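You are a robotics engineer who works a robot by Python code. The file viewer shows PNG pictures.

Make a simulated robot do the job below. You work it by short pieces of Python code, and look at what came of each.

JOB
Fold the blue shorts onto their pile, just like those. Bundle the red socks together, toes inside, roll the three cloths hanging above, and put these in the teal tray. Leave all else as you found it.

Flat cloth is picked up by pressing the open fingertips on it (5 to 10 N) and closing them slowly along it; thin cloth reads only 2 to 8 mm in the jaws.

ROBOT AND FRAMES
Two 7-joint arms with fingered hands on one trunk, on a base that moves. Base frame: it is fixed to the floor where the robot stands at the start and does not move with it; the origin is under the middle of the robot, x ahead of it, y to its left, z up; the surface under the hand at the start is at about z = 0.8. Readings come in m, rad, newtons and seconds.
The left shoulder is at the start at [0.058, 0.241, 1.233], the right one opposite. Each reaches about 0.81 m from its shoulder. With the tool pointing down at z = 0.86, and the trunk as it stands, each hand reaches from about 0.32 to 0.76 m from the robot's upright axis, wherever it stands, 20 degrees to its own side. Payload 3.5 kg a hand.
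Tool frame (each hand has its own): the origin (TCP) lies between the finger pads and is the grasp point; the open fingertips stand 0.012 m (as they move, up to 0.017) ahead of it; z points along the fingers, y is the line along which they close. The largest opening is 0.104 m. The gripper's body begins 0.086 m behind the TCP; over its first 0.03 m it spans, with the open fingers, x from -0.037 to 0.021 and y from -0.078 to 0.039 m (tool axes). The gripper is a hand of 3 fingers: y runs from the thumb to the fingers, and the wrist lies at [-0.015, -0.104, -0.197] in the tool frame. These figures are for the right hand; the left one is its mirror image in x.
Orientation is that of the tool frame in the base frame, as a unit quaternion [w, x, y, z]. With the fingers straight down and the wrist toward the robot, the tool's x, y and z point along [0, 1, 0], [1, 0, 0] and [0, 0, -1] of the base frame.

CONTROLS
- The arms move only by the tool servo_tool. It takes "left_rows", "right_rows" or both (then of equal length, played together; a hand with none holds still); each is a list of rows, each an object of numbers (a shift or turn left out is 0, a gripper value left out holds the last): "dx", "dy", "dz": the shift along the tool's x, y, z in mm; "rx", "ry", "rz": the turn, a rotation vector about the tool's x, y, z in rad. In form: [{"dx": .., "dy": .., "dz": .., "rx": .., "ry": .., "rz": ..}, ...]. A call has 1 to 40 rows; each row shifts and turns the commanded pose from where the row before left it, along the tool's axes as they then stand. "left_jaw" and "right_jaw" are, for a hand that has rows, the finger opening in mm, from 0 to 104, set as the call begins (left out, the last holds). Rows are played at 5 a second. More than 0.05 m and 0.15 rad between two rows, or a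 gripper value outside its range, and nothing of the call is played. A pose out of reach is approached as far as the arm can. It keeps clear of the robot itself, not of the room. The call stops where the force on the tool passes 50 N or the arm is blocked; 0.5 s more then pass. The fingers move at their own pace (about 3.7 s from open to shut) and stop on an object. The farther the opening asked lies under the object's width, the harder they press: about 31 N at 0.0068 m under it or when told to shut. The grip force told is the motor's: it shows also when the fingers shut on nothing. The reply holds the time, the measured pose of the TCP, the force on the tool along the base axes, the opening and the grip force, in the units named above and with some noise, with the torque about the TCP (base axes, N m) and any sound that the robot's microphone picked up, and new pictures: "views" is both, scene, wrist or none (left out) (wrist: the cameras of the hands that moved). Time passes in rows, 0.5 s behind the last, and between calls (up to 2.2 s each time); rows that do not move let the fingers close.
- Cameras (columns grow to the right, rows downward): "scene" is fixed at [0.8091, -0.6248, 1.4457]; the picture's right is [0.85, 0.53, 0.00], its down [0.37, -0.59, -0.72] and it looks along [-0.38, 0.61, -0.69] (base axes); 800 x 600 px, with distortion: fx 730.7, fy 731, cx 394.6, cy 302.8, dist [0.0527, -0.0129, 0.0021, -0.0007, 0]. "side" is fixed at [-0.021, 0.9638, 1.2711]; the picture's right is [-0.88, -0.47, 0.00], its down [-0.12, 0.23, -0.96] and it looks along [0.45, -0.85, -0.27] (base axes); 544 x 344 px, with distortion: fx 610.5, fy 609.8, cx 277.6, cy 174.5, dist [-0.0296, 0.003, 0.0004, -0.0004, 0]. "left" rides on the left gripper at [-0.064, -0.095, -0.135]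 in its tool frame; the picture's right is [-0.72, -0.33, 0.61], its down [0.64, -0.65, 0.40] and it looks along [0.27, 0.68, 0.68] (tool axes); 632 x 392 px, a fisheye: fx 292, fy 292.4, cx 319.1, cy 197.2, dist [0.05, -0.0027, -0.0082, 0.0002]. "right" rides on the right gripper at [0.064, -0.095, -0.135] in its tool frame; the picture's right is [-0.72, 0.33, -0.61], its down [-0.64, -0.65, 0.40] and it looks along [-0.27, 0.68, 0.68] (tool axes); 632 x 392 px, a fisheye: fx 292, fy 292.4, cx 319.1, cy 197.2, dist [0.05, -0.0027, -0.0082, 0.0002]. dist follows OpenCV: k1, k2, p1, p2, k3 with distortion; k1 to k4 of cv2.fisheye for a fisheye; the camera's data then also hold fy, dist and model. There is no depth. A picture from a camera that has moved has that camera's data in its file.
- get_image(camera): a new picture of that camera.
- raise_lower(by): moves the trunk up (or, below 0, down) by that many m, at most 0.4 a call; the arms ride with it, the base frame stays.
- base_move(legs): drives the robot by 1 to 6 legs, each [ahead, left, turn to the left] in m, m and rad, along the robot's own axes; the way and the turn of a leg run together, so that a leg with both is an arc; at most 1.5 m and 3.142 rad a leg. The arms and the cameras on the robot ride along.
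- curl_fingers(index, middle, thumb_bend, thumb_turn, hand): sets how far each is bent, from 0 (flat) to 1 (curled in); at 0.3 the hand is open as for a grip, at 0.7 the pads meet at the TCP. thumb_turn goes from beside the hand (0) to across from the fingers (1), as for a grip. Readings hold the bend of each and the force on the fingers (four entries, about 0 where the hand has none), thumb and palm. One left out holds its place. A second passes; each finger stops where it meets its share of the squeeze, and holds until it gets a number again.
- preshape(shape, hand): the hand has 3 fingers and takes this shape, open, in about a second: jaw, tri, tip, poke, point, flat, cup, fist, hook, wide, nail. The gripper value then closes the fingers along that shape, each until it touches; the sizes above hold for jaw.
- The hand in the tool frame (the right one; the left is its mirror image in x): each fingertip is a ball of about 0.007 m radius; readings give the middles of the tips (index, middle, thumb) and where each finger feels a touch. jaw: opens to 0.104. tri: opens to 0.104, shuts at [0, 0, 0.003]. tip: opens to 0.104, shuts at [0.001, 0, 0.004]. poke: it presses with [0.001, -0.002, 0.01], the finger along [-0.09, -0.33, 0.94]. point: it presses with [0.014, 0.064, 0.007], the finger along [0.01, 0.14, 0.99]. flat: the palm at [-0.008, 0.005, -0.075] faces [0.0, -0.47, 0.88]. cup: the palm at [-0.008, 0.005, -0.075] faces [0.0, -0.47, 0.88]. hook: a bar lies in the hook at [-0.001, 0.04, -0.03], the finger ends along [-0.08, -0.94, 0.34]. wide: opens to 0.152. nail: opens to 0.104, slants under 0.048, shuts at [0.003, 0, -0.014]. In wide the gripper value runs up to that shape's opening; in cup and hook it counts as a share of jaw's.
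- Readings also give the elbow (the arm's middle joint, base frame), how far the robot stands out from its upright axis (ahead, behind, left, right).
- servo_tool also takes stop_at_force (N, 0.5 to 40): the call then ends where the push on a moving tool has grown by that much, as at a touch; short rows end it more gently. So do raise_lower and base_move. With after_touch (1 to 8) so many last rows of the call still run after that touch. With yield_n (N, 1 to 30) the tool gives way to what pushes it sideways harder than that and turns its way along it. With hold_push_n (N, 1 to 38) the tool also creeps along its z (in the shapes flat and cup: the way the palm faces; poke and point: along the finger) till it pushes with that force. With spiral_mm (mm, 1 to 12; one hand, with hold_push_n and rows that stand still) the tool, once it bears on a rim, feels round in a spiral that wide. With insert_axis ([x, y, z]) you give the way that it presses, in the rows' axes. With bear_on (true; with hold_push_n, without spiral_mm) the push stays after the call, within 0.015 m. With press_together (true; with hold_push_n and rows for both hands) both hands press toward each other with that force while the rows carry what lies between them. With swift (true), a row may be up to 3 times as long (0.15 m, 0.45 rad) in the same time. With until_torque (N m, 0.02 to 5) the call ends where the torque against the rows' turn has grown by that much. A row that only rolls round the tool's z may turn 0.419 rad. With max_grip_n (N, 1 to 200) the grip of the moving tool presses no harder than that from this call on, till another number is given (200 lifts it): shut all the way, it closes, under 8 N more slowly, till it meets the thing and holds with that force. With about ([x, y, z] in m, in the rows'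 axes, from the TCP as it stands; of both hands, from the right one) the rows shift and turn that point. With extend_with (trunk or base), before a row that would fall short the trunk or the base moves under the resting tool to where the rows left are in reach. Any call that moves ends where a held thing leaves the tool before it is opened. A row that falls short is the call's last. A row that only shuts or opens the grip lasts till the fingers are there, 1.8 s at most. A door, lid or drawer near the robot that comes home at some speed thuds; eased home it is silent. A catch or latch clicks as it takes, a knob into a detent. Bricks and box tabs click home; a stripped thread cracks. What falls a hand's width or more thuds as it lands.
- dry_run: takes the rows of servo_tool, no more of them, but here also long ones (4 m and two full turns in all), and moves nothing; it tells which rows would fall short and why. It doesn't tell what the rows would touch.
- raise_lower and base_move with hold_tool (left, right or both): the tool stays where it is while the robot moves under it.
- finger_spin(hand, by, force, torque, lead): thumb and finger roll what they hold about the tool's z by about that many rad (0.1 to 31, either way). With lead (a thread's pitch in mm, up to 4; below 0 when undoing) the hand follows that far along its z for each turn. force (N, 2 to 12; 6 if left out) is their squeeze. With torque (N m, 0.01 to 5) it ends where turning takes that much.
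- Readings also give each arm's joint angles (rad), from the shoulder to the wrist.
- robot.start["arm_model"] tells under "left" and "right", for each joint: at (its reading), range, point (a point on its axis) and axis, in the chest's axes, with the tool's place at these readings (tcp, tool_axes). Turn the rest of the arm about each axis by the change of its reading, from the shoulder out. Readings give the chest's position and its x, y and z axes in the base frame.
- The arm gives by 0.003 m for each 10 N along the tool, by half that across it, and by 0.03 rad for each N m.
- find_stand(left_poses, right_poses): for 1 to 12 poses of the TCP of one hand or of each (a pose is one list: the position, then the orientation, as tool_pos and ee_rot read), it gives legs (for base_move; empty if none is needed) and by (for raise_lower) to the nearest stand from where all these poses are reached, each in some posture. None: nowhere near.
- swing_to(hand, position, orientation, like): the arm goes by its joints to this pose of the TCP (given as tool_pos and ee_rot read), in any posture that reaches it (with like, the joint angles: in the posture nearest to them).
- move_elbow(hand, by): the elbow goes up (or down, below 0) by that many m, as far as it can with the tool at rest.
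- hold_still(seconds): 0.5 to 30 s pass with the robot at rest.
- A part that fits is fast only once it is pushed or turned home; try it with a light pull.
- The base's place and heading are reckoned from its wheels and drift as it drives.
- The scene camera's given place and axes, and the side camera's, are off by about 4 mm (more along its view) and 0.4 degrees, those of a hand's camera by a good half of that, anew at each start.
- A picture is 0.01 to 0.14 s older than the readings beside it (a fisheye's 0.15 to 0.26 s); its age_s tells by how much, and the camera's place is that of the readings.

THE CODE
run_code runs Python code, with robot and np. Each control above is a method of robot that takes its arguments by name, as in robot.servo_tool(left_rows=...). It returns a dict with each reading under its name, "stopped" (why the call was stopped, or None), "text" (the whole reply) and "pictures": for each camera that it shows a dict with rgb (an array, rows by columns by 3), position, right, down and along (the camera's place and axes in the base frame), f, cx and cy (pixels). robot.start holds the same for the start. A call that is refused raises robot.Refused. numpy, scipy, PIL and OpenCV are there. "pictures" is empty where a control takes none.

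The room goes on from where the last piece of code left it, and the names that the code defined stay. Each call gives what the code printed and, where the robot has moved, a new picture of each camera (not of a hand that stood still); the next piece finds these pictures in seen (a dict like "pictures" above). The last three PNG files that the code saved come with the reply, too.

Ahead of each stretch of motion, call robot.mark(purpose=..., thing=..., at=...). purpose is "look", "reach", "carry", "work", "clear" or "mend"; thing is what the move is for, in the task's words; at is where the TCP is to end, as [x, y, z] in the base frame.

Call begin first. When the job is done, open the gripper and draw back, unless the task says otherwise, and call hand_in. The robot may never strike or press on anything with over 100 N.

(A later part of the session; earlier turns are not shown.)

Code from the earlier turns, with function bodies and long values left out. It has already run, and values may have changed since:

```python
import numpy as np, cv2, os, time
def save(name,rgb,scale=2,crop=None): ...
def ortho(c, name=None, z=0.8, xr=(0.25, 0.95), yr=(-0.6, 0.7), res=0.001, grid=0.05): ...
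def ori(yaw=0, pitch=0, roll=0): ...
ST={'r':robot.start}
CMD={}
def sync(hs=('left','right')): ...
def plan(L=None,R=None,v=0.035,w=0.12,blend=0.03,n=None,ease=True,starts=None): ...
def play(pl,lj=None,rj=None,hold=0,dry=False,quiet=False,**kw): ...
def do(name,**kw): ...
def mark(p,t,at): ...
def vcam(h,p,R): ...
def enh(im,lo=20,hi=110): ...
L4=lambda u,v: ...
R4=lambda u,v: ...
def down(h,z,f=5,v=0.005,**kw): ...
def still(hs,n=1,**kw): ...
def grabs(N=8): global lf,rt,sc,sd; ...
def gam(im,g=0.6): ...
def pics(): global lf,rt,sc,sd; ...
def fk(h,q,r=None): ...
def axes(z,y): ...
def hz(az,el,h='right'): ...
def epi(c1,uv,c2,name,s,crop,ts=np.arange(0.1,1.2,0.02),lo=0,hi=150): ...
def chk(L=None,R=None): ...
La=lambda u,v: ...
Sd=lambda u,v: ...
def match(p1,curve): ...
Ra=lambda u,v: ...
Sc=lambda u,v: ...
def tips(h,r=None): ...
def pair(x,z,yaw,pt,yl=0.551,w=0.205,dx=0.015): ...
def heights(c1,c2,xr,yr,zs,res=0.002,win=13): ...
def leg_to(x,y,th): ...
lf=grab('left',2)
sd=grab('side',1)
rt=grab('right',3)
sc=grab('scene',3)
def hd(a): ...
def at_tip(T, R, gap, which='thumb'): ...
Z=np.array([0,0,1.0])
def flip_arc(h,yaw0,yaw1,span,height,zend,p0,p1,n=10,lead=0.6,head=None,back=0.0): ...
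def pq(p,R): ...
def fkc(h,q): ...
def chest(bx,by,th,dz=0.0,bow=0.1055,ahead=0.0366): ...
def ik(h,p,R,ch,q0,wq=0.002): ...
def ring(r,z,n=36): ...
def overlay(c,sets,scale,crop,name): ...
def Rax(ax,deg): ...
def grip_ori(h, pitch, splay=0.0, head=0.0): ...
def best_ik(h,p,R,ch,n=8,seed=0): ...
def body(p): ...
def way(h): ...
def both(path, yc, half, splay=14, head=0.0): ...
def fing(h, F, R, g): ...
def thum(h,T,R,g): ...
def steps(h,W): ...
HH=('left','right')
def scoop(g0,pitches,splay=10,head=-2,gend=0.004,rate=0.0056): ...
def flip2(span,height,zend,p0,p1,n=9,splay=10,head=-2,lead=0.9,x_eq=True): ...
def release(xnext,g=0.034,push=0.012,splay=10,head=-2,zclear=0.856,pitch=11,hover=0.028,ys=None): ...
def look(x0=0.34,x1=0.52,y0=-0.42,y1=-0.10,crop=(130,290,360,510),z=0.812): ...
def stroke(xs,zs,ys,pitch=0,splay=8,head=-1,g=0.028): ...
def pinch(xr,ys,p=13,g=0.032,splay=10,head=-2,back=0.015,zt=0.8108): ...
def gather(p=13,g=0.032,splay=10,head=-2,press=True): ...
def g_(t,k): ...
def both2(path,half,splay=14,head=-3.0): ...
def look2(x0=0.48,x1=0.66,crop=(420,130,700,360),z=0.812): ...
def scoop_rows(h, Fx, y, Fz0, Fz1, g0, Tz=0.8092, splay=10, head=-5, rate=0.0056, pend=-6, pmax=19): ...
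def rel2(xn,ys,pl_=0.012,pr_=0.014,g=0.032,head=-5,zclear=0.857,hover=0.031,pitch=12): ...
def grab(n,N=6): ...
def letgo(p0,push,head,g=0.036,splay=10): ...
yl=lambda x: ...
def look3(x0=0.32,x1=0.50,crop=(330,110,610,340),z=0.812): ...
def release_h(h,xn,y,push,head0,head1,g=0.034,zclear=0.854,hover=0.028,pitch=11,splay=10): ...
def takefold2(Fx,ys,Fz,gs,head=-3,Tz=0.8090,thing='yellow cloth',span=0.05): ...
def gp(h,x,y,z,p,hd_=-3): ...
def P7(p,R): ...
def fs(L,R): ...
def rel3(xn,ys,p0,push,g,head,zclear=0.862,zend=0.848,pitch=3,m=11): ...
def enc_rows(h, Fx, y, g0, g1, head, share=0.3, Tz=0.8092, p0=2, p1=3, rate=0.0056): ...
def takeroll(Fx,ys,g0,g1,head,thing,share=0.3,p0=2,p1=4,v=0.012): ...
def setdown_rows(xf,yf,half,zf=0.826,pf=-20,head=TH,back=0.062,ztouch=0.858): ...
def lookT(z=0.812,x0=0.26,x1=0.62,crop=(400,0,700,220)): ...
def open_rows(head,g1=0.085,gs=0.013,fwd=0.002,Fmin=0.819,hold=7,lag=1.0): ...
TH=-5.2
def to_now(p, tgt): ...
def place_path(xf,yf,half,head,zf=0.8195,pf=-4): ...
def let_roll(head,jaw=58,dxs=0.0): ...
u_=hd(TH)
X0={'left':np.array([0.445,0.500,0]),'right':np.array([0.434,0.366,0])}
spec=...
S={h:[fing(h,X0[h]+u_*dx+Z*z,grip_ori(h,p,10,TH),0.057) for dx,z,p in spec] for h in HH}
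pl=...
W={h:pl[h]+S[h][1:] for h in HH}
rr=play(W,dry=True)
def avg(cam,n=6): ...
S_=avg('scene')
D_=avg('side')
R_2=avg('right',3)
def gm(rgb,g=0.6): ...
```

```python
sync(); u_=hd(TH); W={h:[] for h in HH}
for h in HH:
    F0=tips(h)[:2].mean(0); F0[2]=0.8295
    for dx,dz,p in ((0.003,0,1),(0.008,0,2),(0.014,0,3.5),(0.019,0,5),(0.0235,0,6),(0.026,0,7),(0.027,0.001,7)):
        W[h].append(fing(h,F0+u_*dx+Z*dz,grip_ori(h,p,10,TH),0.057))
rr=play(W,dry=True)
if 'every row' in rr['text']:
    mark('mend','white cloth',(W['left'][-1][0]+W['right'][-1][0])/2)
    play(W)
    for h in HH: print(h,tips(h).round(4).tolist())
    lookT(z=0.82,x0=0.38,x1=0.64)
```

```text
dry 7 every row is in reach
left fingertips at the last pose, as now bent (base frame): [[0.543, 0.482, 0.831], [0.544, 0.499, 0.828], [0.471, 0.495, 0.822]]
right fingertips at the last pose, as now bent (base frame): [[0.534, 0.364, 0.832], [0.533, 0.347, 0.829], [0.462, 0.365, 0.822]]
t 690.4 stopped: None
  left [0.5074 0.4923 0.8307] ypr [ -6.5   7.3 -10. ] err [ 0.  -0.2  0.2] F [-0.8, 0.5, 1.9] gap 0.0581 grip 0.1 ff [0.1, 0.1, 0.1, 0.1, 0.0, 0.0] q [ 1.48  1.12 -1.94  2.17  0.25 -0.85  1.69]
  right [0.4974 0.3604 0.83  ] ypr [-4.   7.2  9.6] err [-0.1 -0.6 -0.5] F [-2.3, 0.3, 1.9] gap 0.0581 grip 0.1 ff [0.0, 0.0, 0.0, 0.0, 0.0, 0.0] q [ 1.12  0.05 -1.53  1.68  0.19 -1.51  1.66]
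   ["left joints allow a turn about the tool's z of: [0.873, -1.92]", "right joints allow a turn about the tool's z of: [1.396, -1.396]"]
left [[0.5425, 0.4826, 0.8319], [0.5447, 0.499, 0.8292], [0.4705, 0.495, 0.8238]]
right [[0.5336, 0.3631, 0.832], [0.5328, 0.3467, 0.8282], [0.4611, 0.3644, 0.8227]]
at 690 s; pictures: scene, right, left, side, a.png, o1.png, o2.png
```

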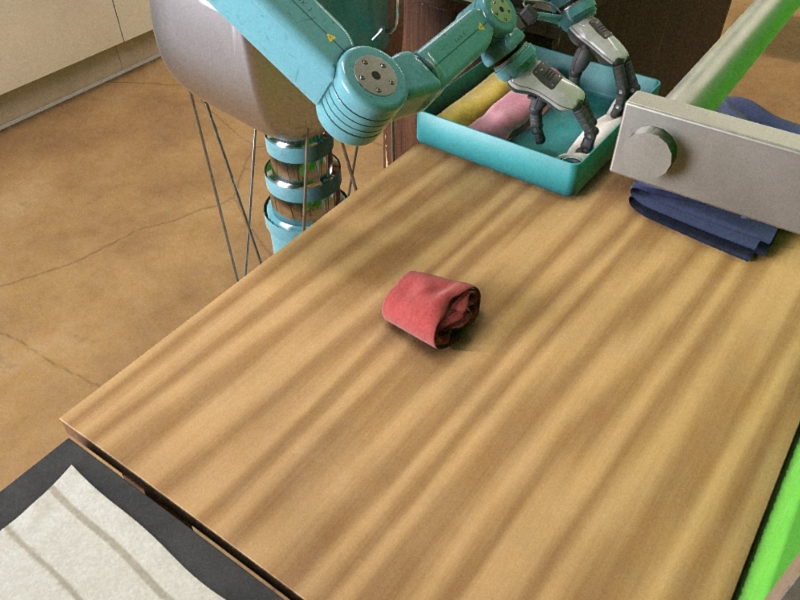

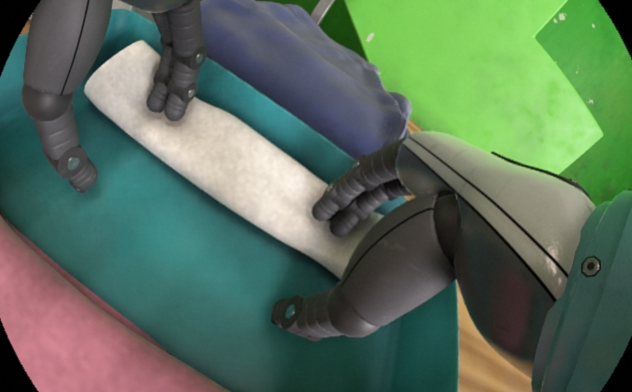

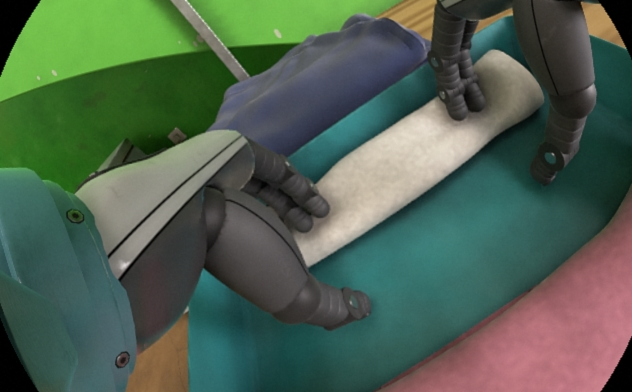

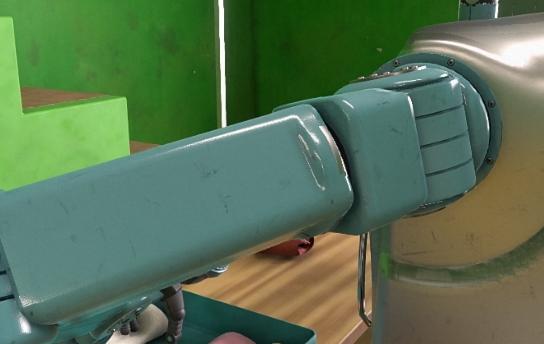

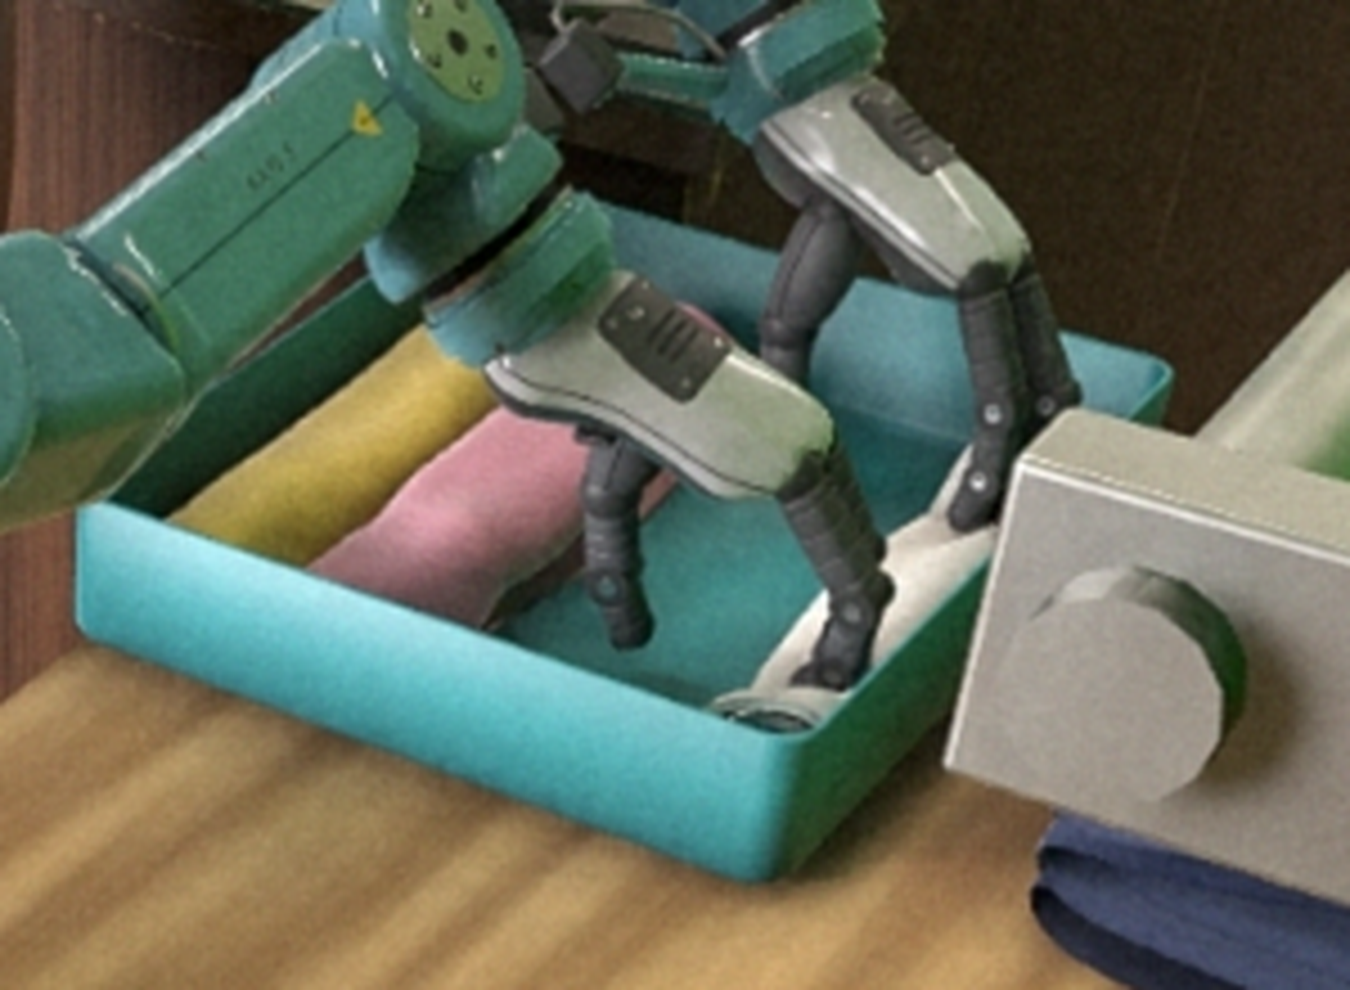

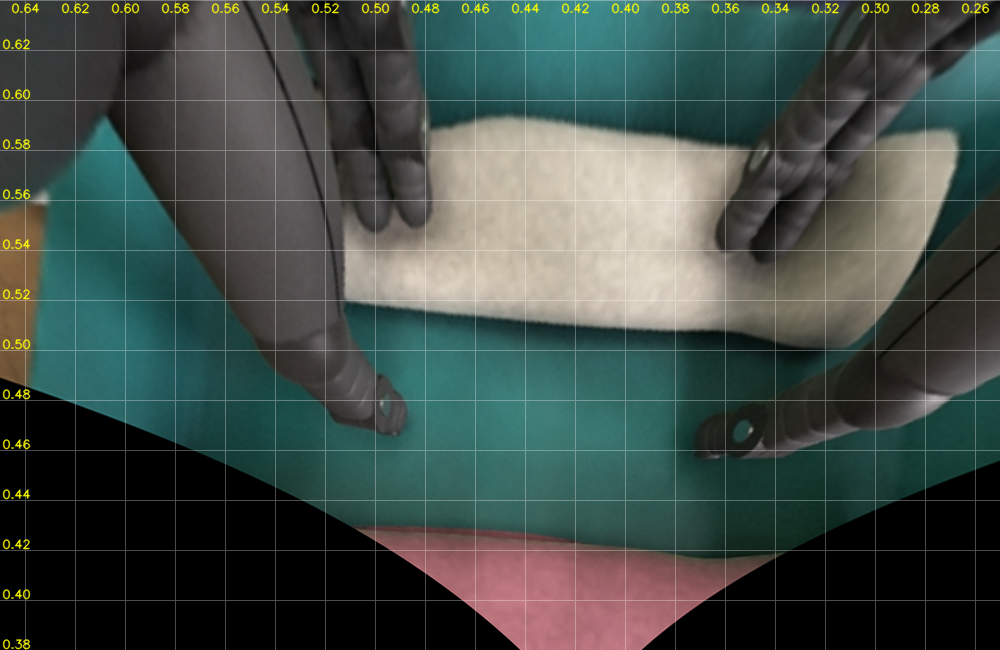

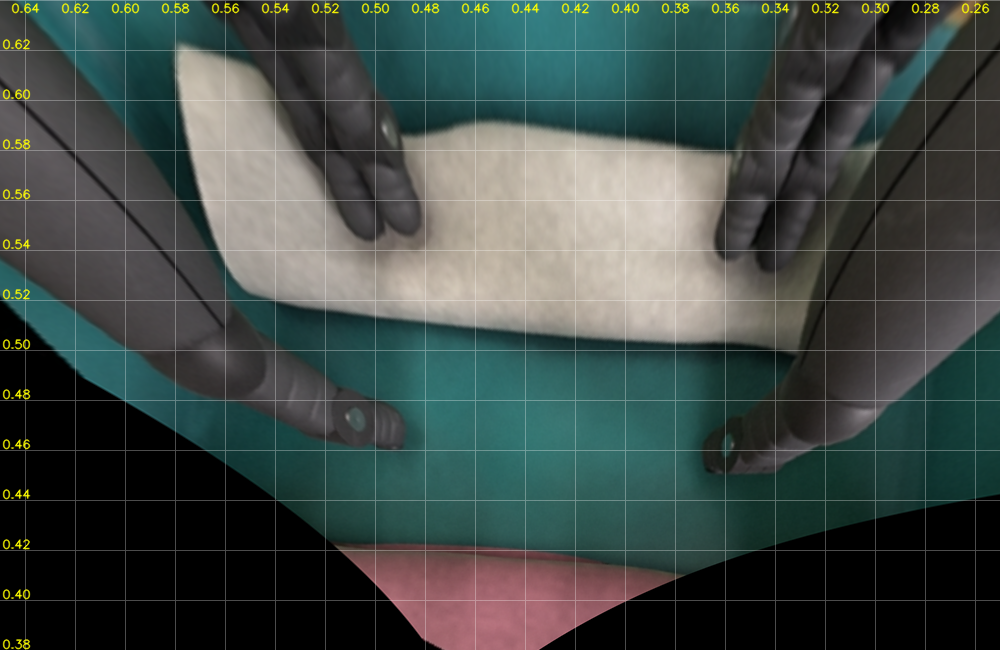

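```python
sync(); u_=hd(TH); W={h:[] for h in HH}
for h in HH:
    P=CMD[h][0].copy()
    for dx,dz,p in ((-0.001,0.003,7),(-0.002,0.008,6),(-0.003,0.016,4),(-0.004,0.028,1),(-0.005,0.043,-2),(-0.006,0.057,-5),(-0.007,0.067,-7),(-0.007,0.072,-8)):
        W[h].append((P+u_*dx+Z*dz,grip_ori(h,p,10,TH)))
rr=play(W,dry=True)
if 'every row' in rr['text']:
    mark('clear','white cloth',(W['left'][-1][0]+W['right'][-1][0])/2)
    play(W)
    for h in HH: print(h,tips(h).round(4).tolist())
    lookT(z=0.82,x0=0.36,x1=0.64)
```

```text
dry 8 every row is in reach
left fingertips at the last pose, as now bent (base frame): [[0.535, 0.483, 0.894], [0.536, 0.5, 0.891], [0.464, 0.496, 0.904]]
right fingertips at the last pose, as now bent (base frame): [[0.526, 0.365, 0.894], [0.524, 0.348, 0.891], [0.454, 0.365, 0.904]]
t 692.4 stopped: None
  left [0.5003 0.4929 0.9019] ypr [ -3.7  -8.3 -10. ] err [-0.1 -0.  -0.8] F [1.1, 0.3, -0.4] gap 0.0581 grip 0.0 ff [0.0, 0.1, 0.0, 0.0, 0.1, 0.1] q [ 1.82  1.11 -1.95  2.16  1.01 -0.95  1.3 ]
  right [0.4909 0.361  0.9019] ypr [-6.7 -8.2  9.9] err [ 0.5 -0.  -0.1] F [-0.2, -0.4, 0.1] gap 0.0585 grip 0.1 ff [0.1, 0.0, 0.0, 0.0, 0.0, 0.1] q [ 1.23  0.02 -1.3   1.67  0.59 -1.66  1.51]
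   ["left joints allow a turn about the tool's z of: [0.524, -2.094]", "right joints allow a turn about the tool's z of: [1.222, -2.443]"]
left [[0.5344, 0.4833, 0.8935], [0.5359, 0.4998, 0.8908], [0.4629, 0.4956, 0.9051]]
right [[0.5266, 0.3638, 0.8938], [0.5245, 0.3475, 0.8905], [0.454, 0.3651, 0.9044]]
at 692 s; pictures: scene, right, left, side, a.png, o1.png, o2.png
```

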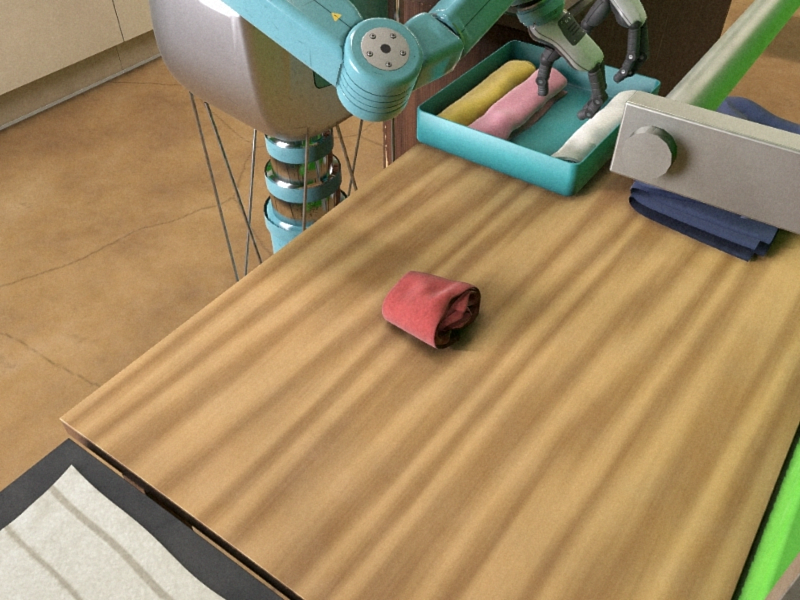

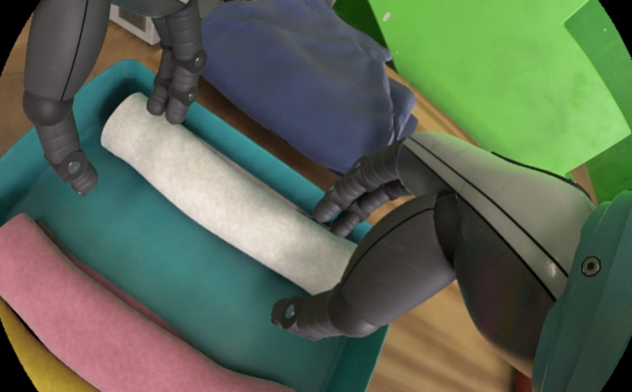

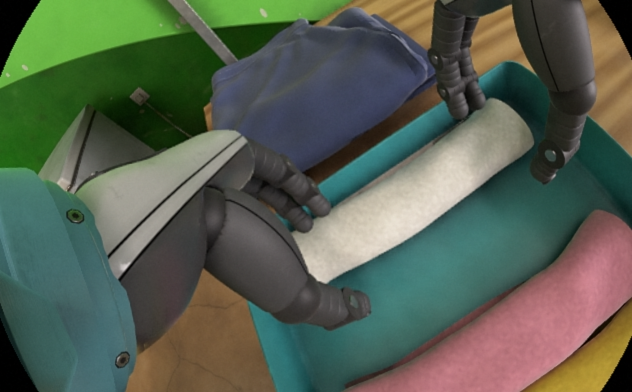

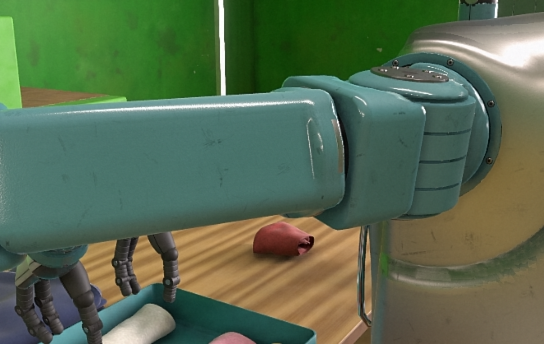

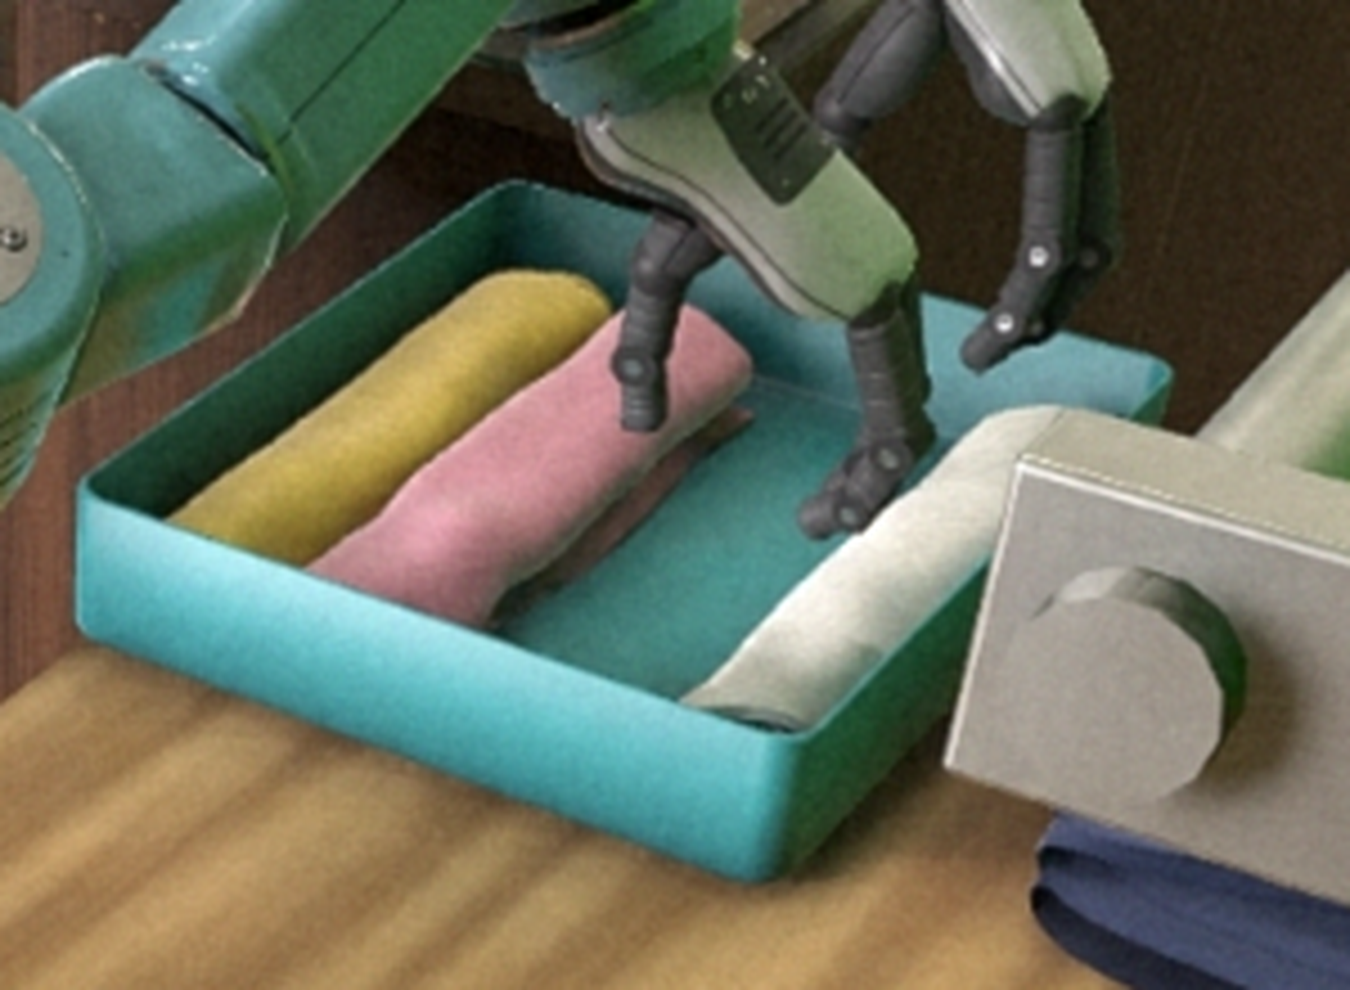

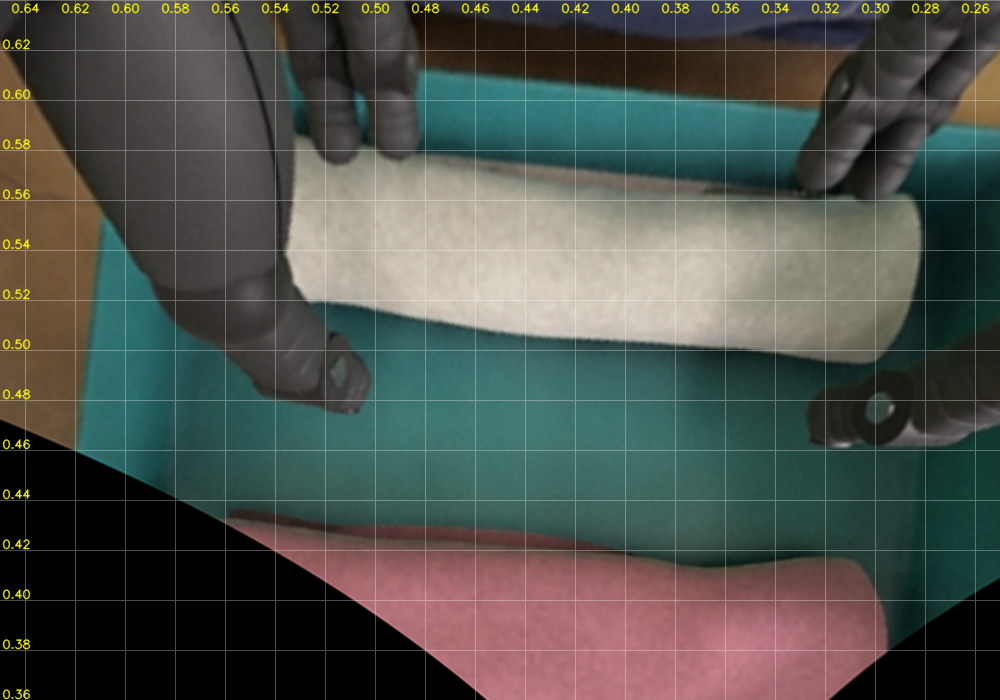

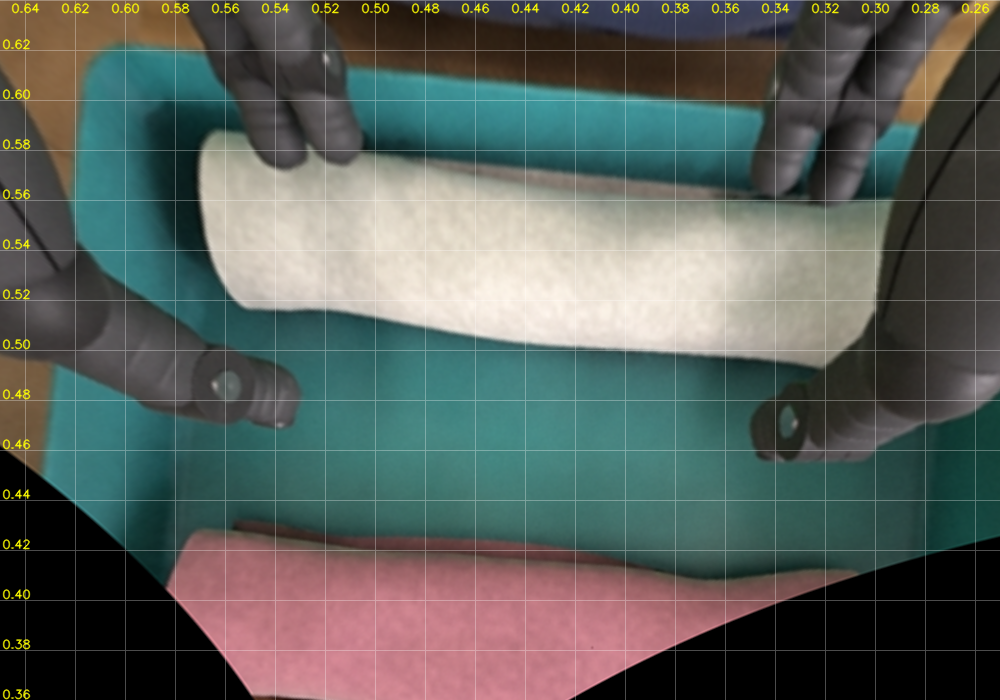

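```python
S_=avg('scene'); D_=avg('side')
save('a.png',gm(S_['rgb'],0.65),9,(365,255,500,365))
save('b.png',gm(D_['rgb'],0.6),12,(240,205,330,270))
ortho(S_,'o3.png',z=0.822,xr=(0.41,0.59),yr=(-0.15,0.05),res=0.00025,grid=0.01)
```

```text
at 692 s; pictures: a.png, b.png, o3.png
```

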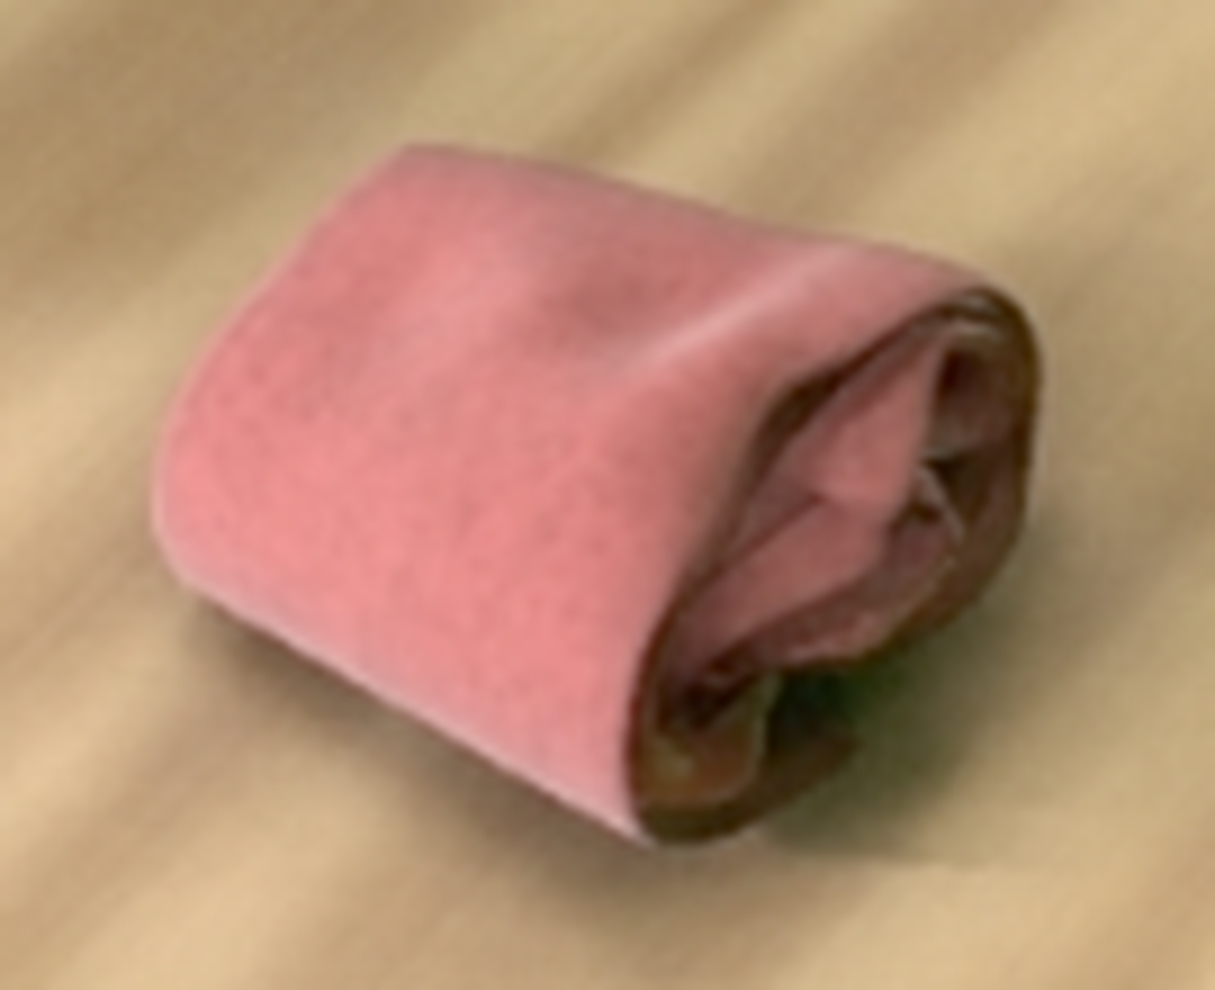

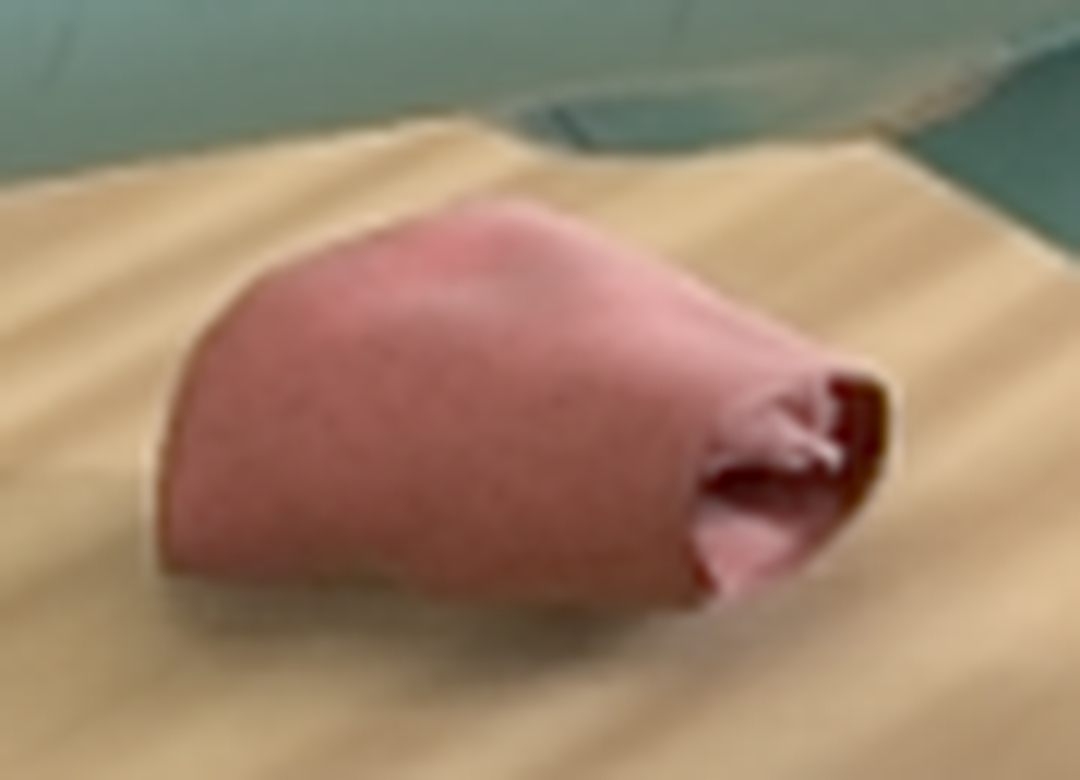

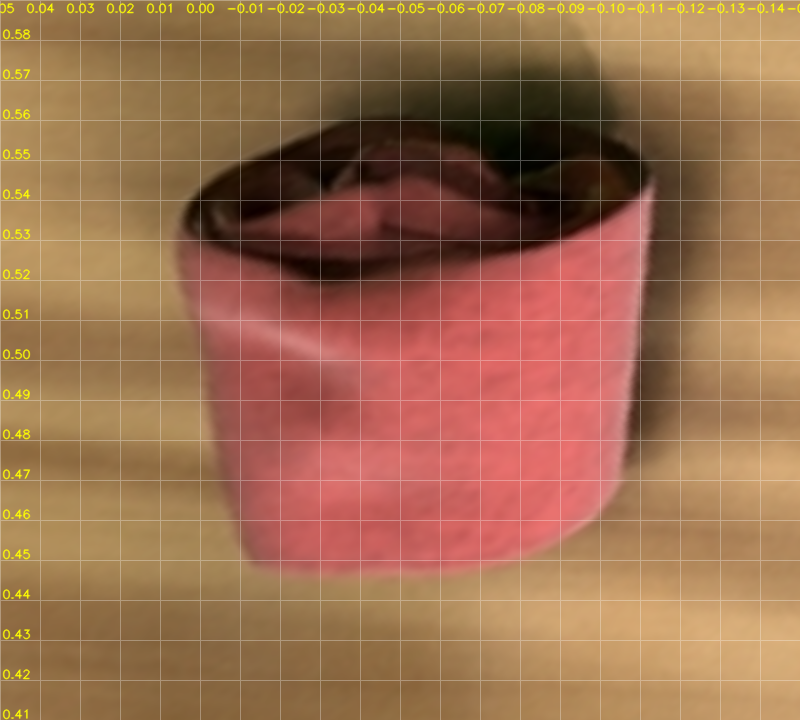

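```python
sync()
Rs=ori(88,2,-3); Rp=ori(85,0,-3)
wpR=[(np.array([0.50,0.27,0.915]),ori(12,0,6)),(np.array([0.503,-0.02,0.915]),ori(82,2,-3)),(np.array([0.503,-0.06,0.893]),Rs)]
wpL=[(np.array([0.48,0.54,0.96]),grip_ori('left',5,10,-4)),(np.array([0.47,0.60,1.0]),grip_ori('left',12,10,-3))]
pl=plan(L=wpL,R=wpR,v=0.036,w=0.12,blend=0.04)
rr=play(pl,dry=True)
rest=[(np.array([0.503,-0.06,0.814]),Rs),(np.array([0.503,-0.06,0.92]),Rs),(np.array([0.465,0.44,0.92]),Rp),(np.array([0.463,0.41,0.82]),Rp)]
rr=play({'right':pl['right']+rest,'left':pl['left']},dry=True)
print(len(pl['right']))
```

```text
dry 16 every row is in reach
left fingertips at the last pose, as now bent (base frame): [[0.505, 0.591, 1.005], [0.507, 0.608, 1.002], [0.434, 0.601, 0.989]]
right fingertips at the last pose, as now bent (base frame): [[0.5, -0.023, 0.889], [0.516, -0.024, 0.89], [0.502, -0.097, 0.888]]
dry 20 every row is in reach
left fingertips at the last pose, as now bent (base frame): [[0.505, 0.591, 1.005], [0.507, 0.608, 1.002], [0.434, 0.601, 0.989]]
right fingertips at the last pose, as now bent (base frame): [[0.461, 0.447, 0.816], [0.477, 0.445, 0.817], [0.46, 0.373, 0.817]]
16
at 692 s; pictures: scene, side
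```

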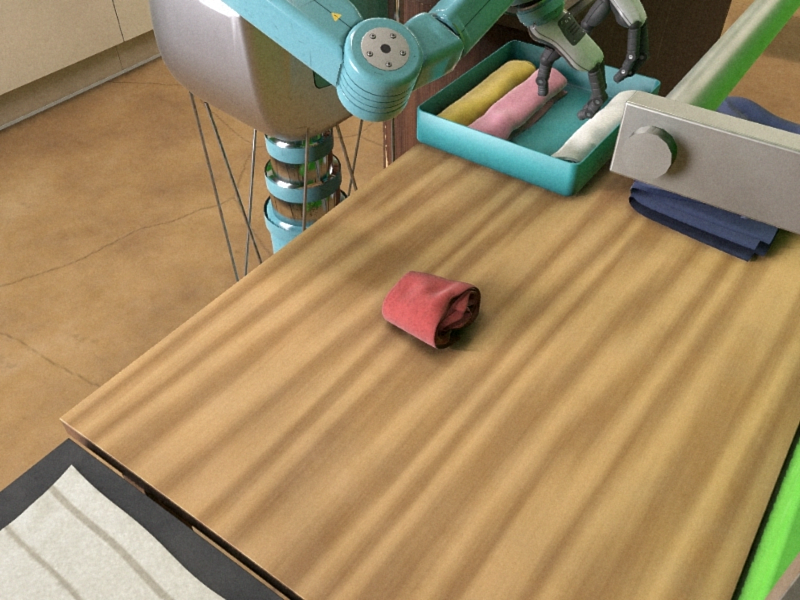

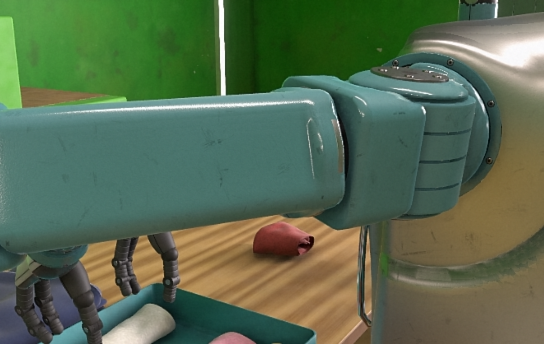

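```python
mark('reach','red socks',[0.503,-0.06,0.814])
play(pl,lj=104,rj=104)
print(tips('right').round(4).tolist(), ST['r']['left_elbow'],ST['r']['right_elbow'])
pics(); save('a.png',sc['rgb'],4,(300,170,560,400))
ortho(rt,'o2.png',z=0.822,xr=(0.41,0.59),yr=(-0.15,0.05),res=0.00025,grid=0.01); print(rt['position'])
save('b.png',sd['rgb'],5,(200,130,380,280))
```

```text
t 696.1 stopped: None
  left [0.4707 0.6002 1.0003] ypr [-5.  12.2 -9.5] err [0.7 0.2 0.3] F [0.4, 0.0, -0.3] gap 0.0977 grip 0.1 ff [0.1, 0.0, 0.0, 0.1, 0.0, 0.0] q [ 1.97  1.73 -1.85  2.45  0.95 -0.88  1.  ]
  right [ 0.5034 -0.0592  0.8917] ypr [87.9  2.3 -2.9] err [ 0.4  0.8 -1.3] F [-0.1, 0.5, 0.0] gap 0.104 grip 0.2 ff [0.1, 0.0, 0.0, 0.0, 0.0, 0.0] q [ 1.24  1.01 -1.14  1.33  2.   -1.35 -1.44]
   ["left joints allow a turn about the tool's z of: [3.84, -0.175]", "right joints allow a turn about the tool's z of: [3.84, -1.92]"]
[[0.4999, -0.0003, 0.8909], [0.5178, -0.0012, 0.8903], [0.5012, -0.1185, 0.8875]] [0.116, 0.835, 1.165] [0.227, -0.2, 1.104]
[ 0.4289 -0.1559  1.0189]
at 696 s; pictures: scene, right, left, side, a.png, o2.png, b.png
```

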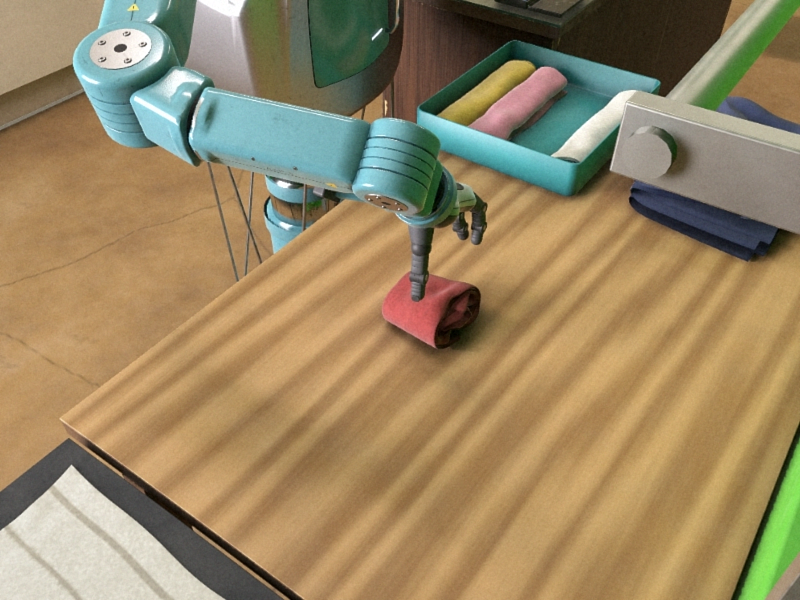

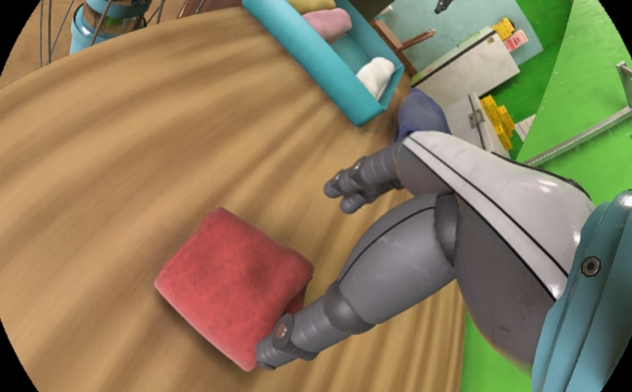

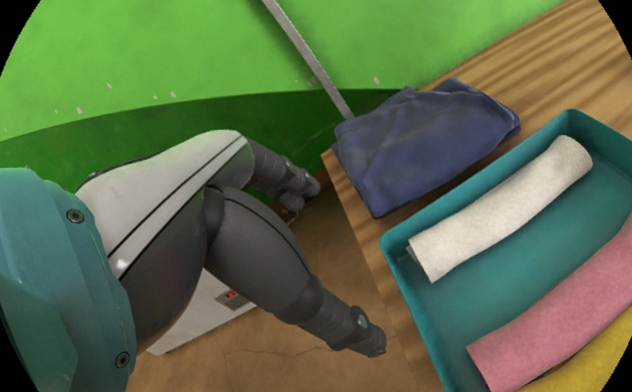

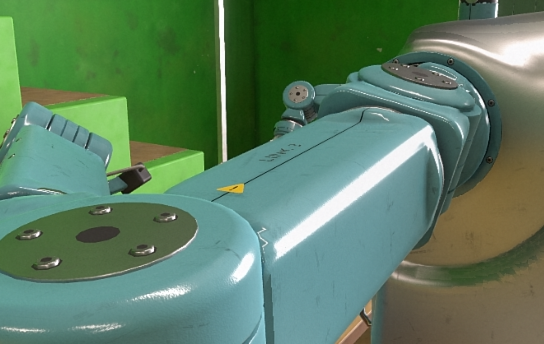

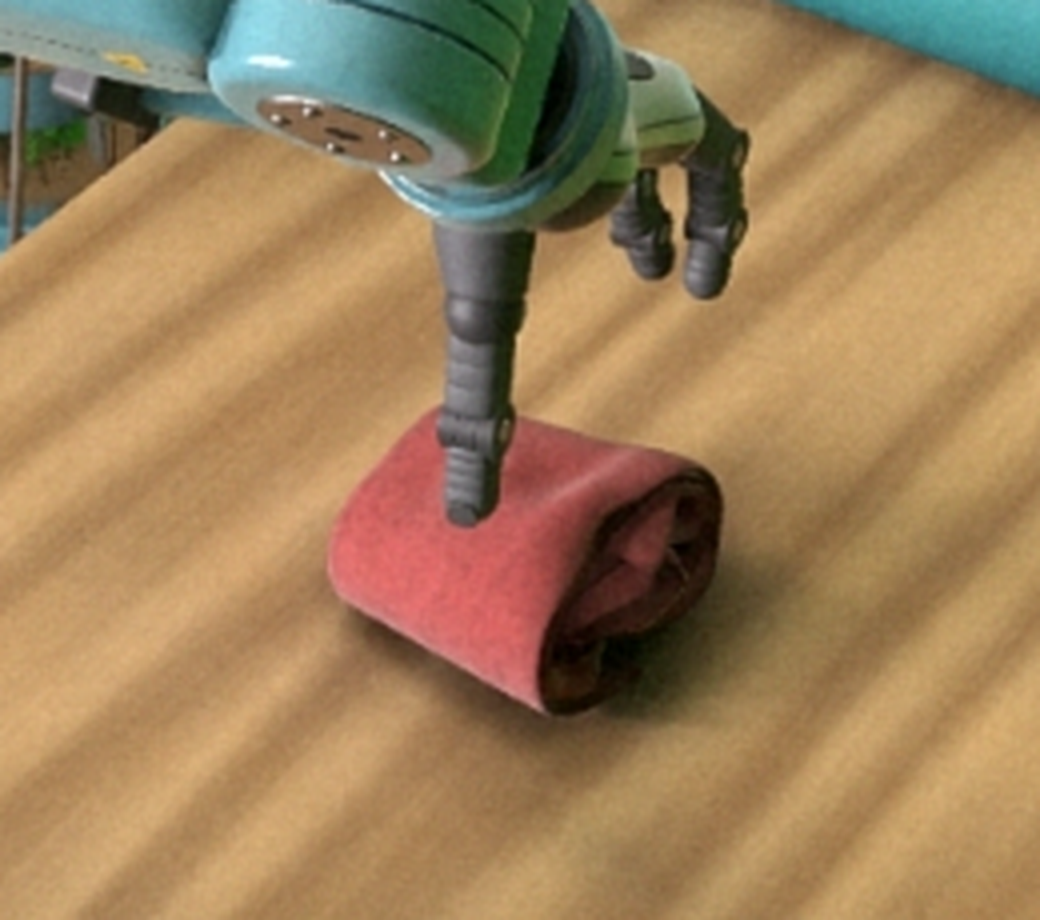

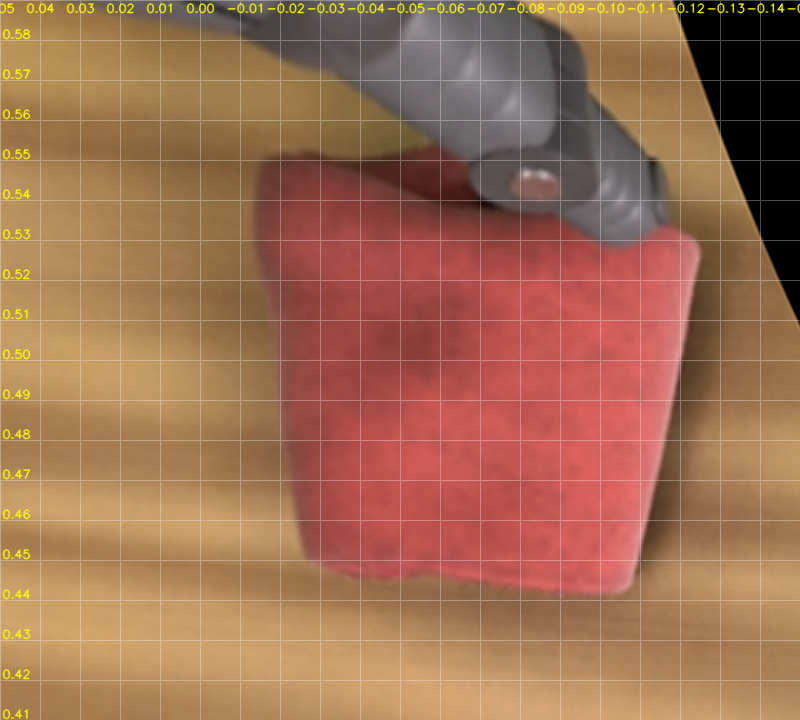

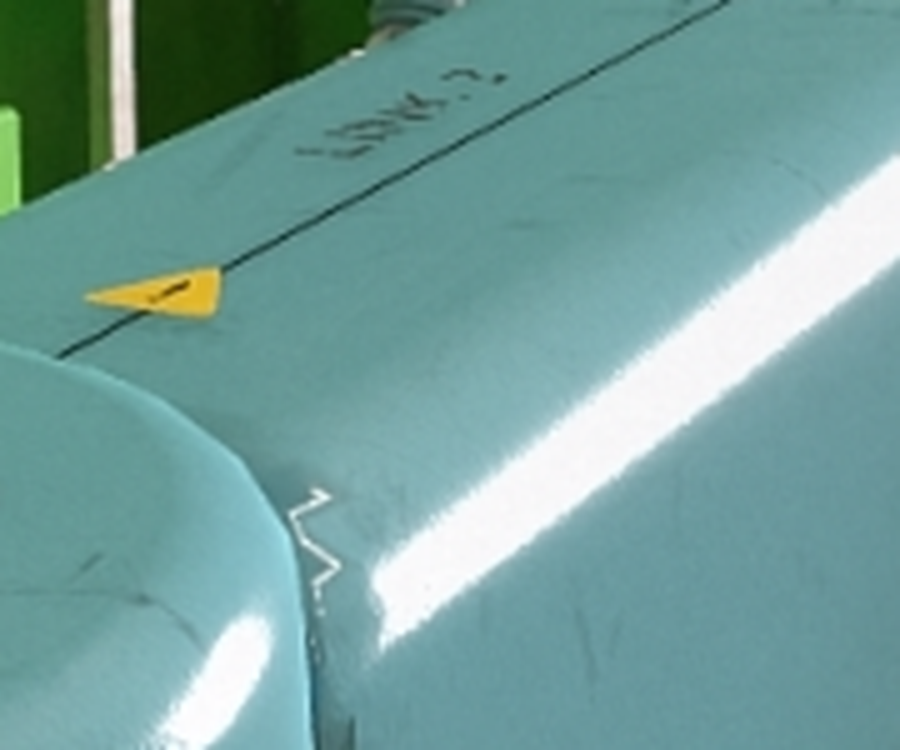

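```python
sync()
Rs=ori(87,1.5,-2); P=np.array([0.491,-0.072,0.8148])
pl=plan(R=[(P+Z*0.048,Rs),(P,Rs)],v=0.013,blend=0.01)
cl_=[(P+hd(87)*0.006*k/11,Rax('z',0)@ori(87,1.5+1.5*k/11,-2)) for k in range(1,12)]
rr=play({'right':pl['right']+cl_},dry=True)
if 'every row' in rr['text']:
    mark('reach','red socks',cl_[-1][0])
    play(pl,rj=104); print(tips('right').round(4).tolist())
    play({'right':cl_},rj=42,max_grip_n=6); t=tips('right'); print(t.round(4).tolist(),np.linalg.norm(t[:2].mean(0)-t[2]))
    pics(); save('a.png',sc['rgb'],6,(330,200,530,380)); save('b.png',rt['rgb'],2)
```

```text
dry 19 every row is in reach
right fingertips at the last pose, as now bent (base frame): [[0.488, -0.008, 0.815], [0.506, -0.009, 0.815], [0.489, -0.126, 0.811]]
t 700.2 stopped: None
  right [ 0.4909 -0.0731  0.8152] ypr [87.1  1.3 -2. ] err [-0.1 -1.1  0.4] F [-0.2, 0.1, 1.2] gap 0.104 grip 0.1 ff [0.0, 0.1, 0.1, 0.0, 0.0, 0.0] q [ 1.1   0.97 -1.15  1.23  1.97 -1.26 -1.58]
   ["right joints allow a turn about the tool's z of: [0.873, -1.745]"]
[[0.4882, -0.0141, 0.8134], [0.5061, -0.0153, 0.8126], [0.4878, -0.1325, 0.812]]
t 702.9 stopped: None
  right [ 0.492  -0.0671  0.8156] ypr [87.1  2.7 -2.3] err [ 0.7 -1.1  0.8] F [-0.7, -0.3, 1.0] gap 0.0355 grip 0.8 ff [0.0, 0.0, 0.0, 0.0, 0.1, 0.1] q [ 1.09  0.97 -1.14  1.23  1.99 -1.26 -1.58]
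   ["right joints allow a turn about the tool's z of: [0.873, -1.745]"]
[[0.4881, -0.043, 0.8119], [0.505, -0.0428, 0.8141], [0.4904, -0.0907, 0.8121]] 0.048214053967697006
at 703 s; pictures: scene, right, side, a.png, b.png
```

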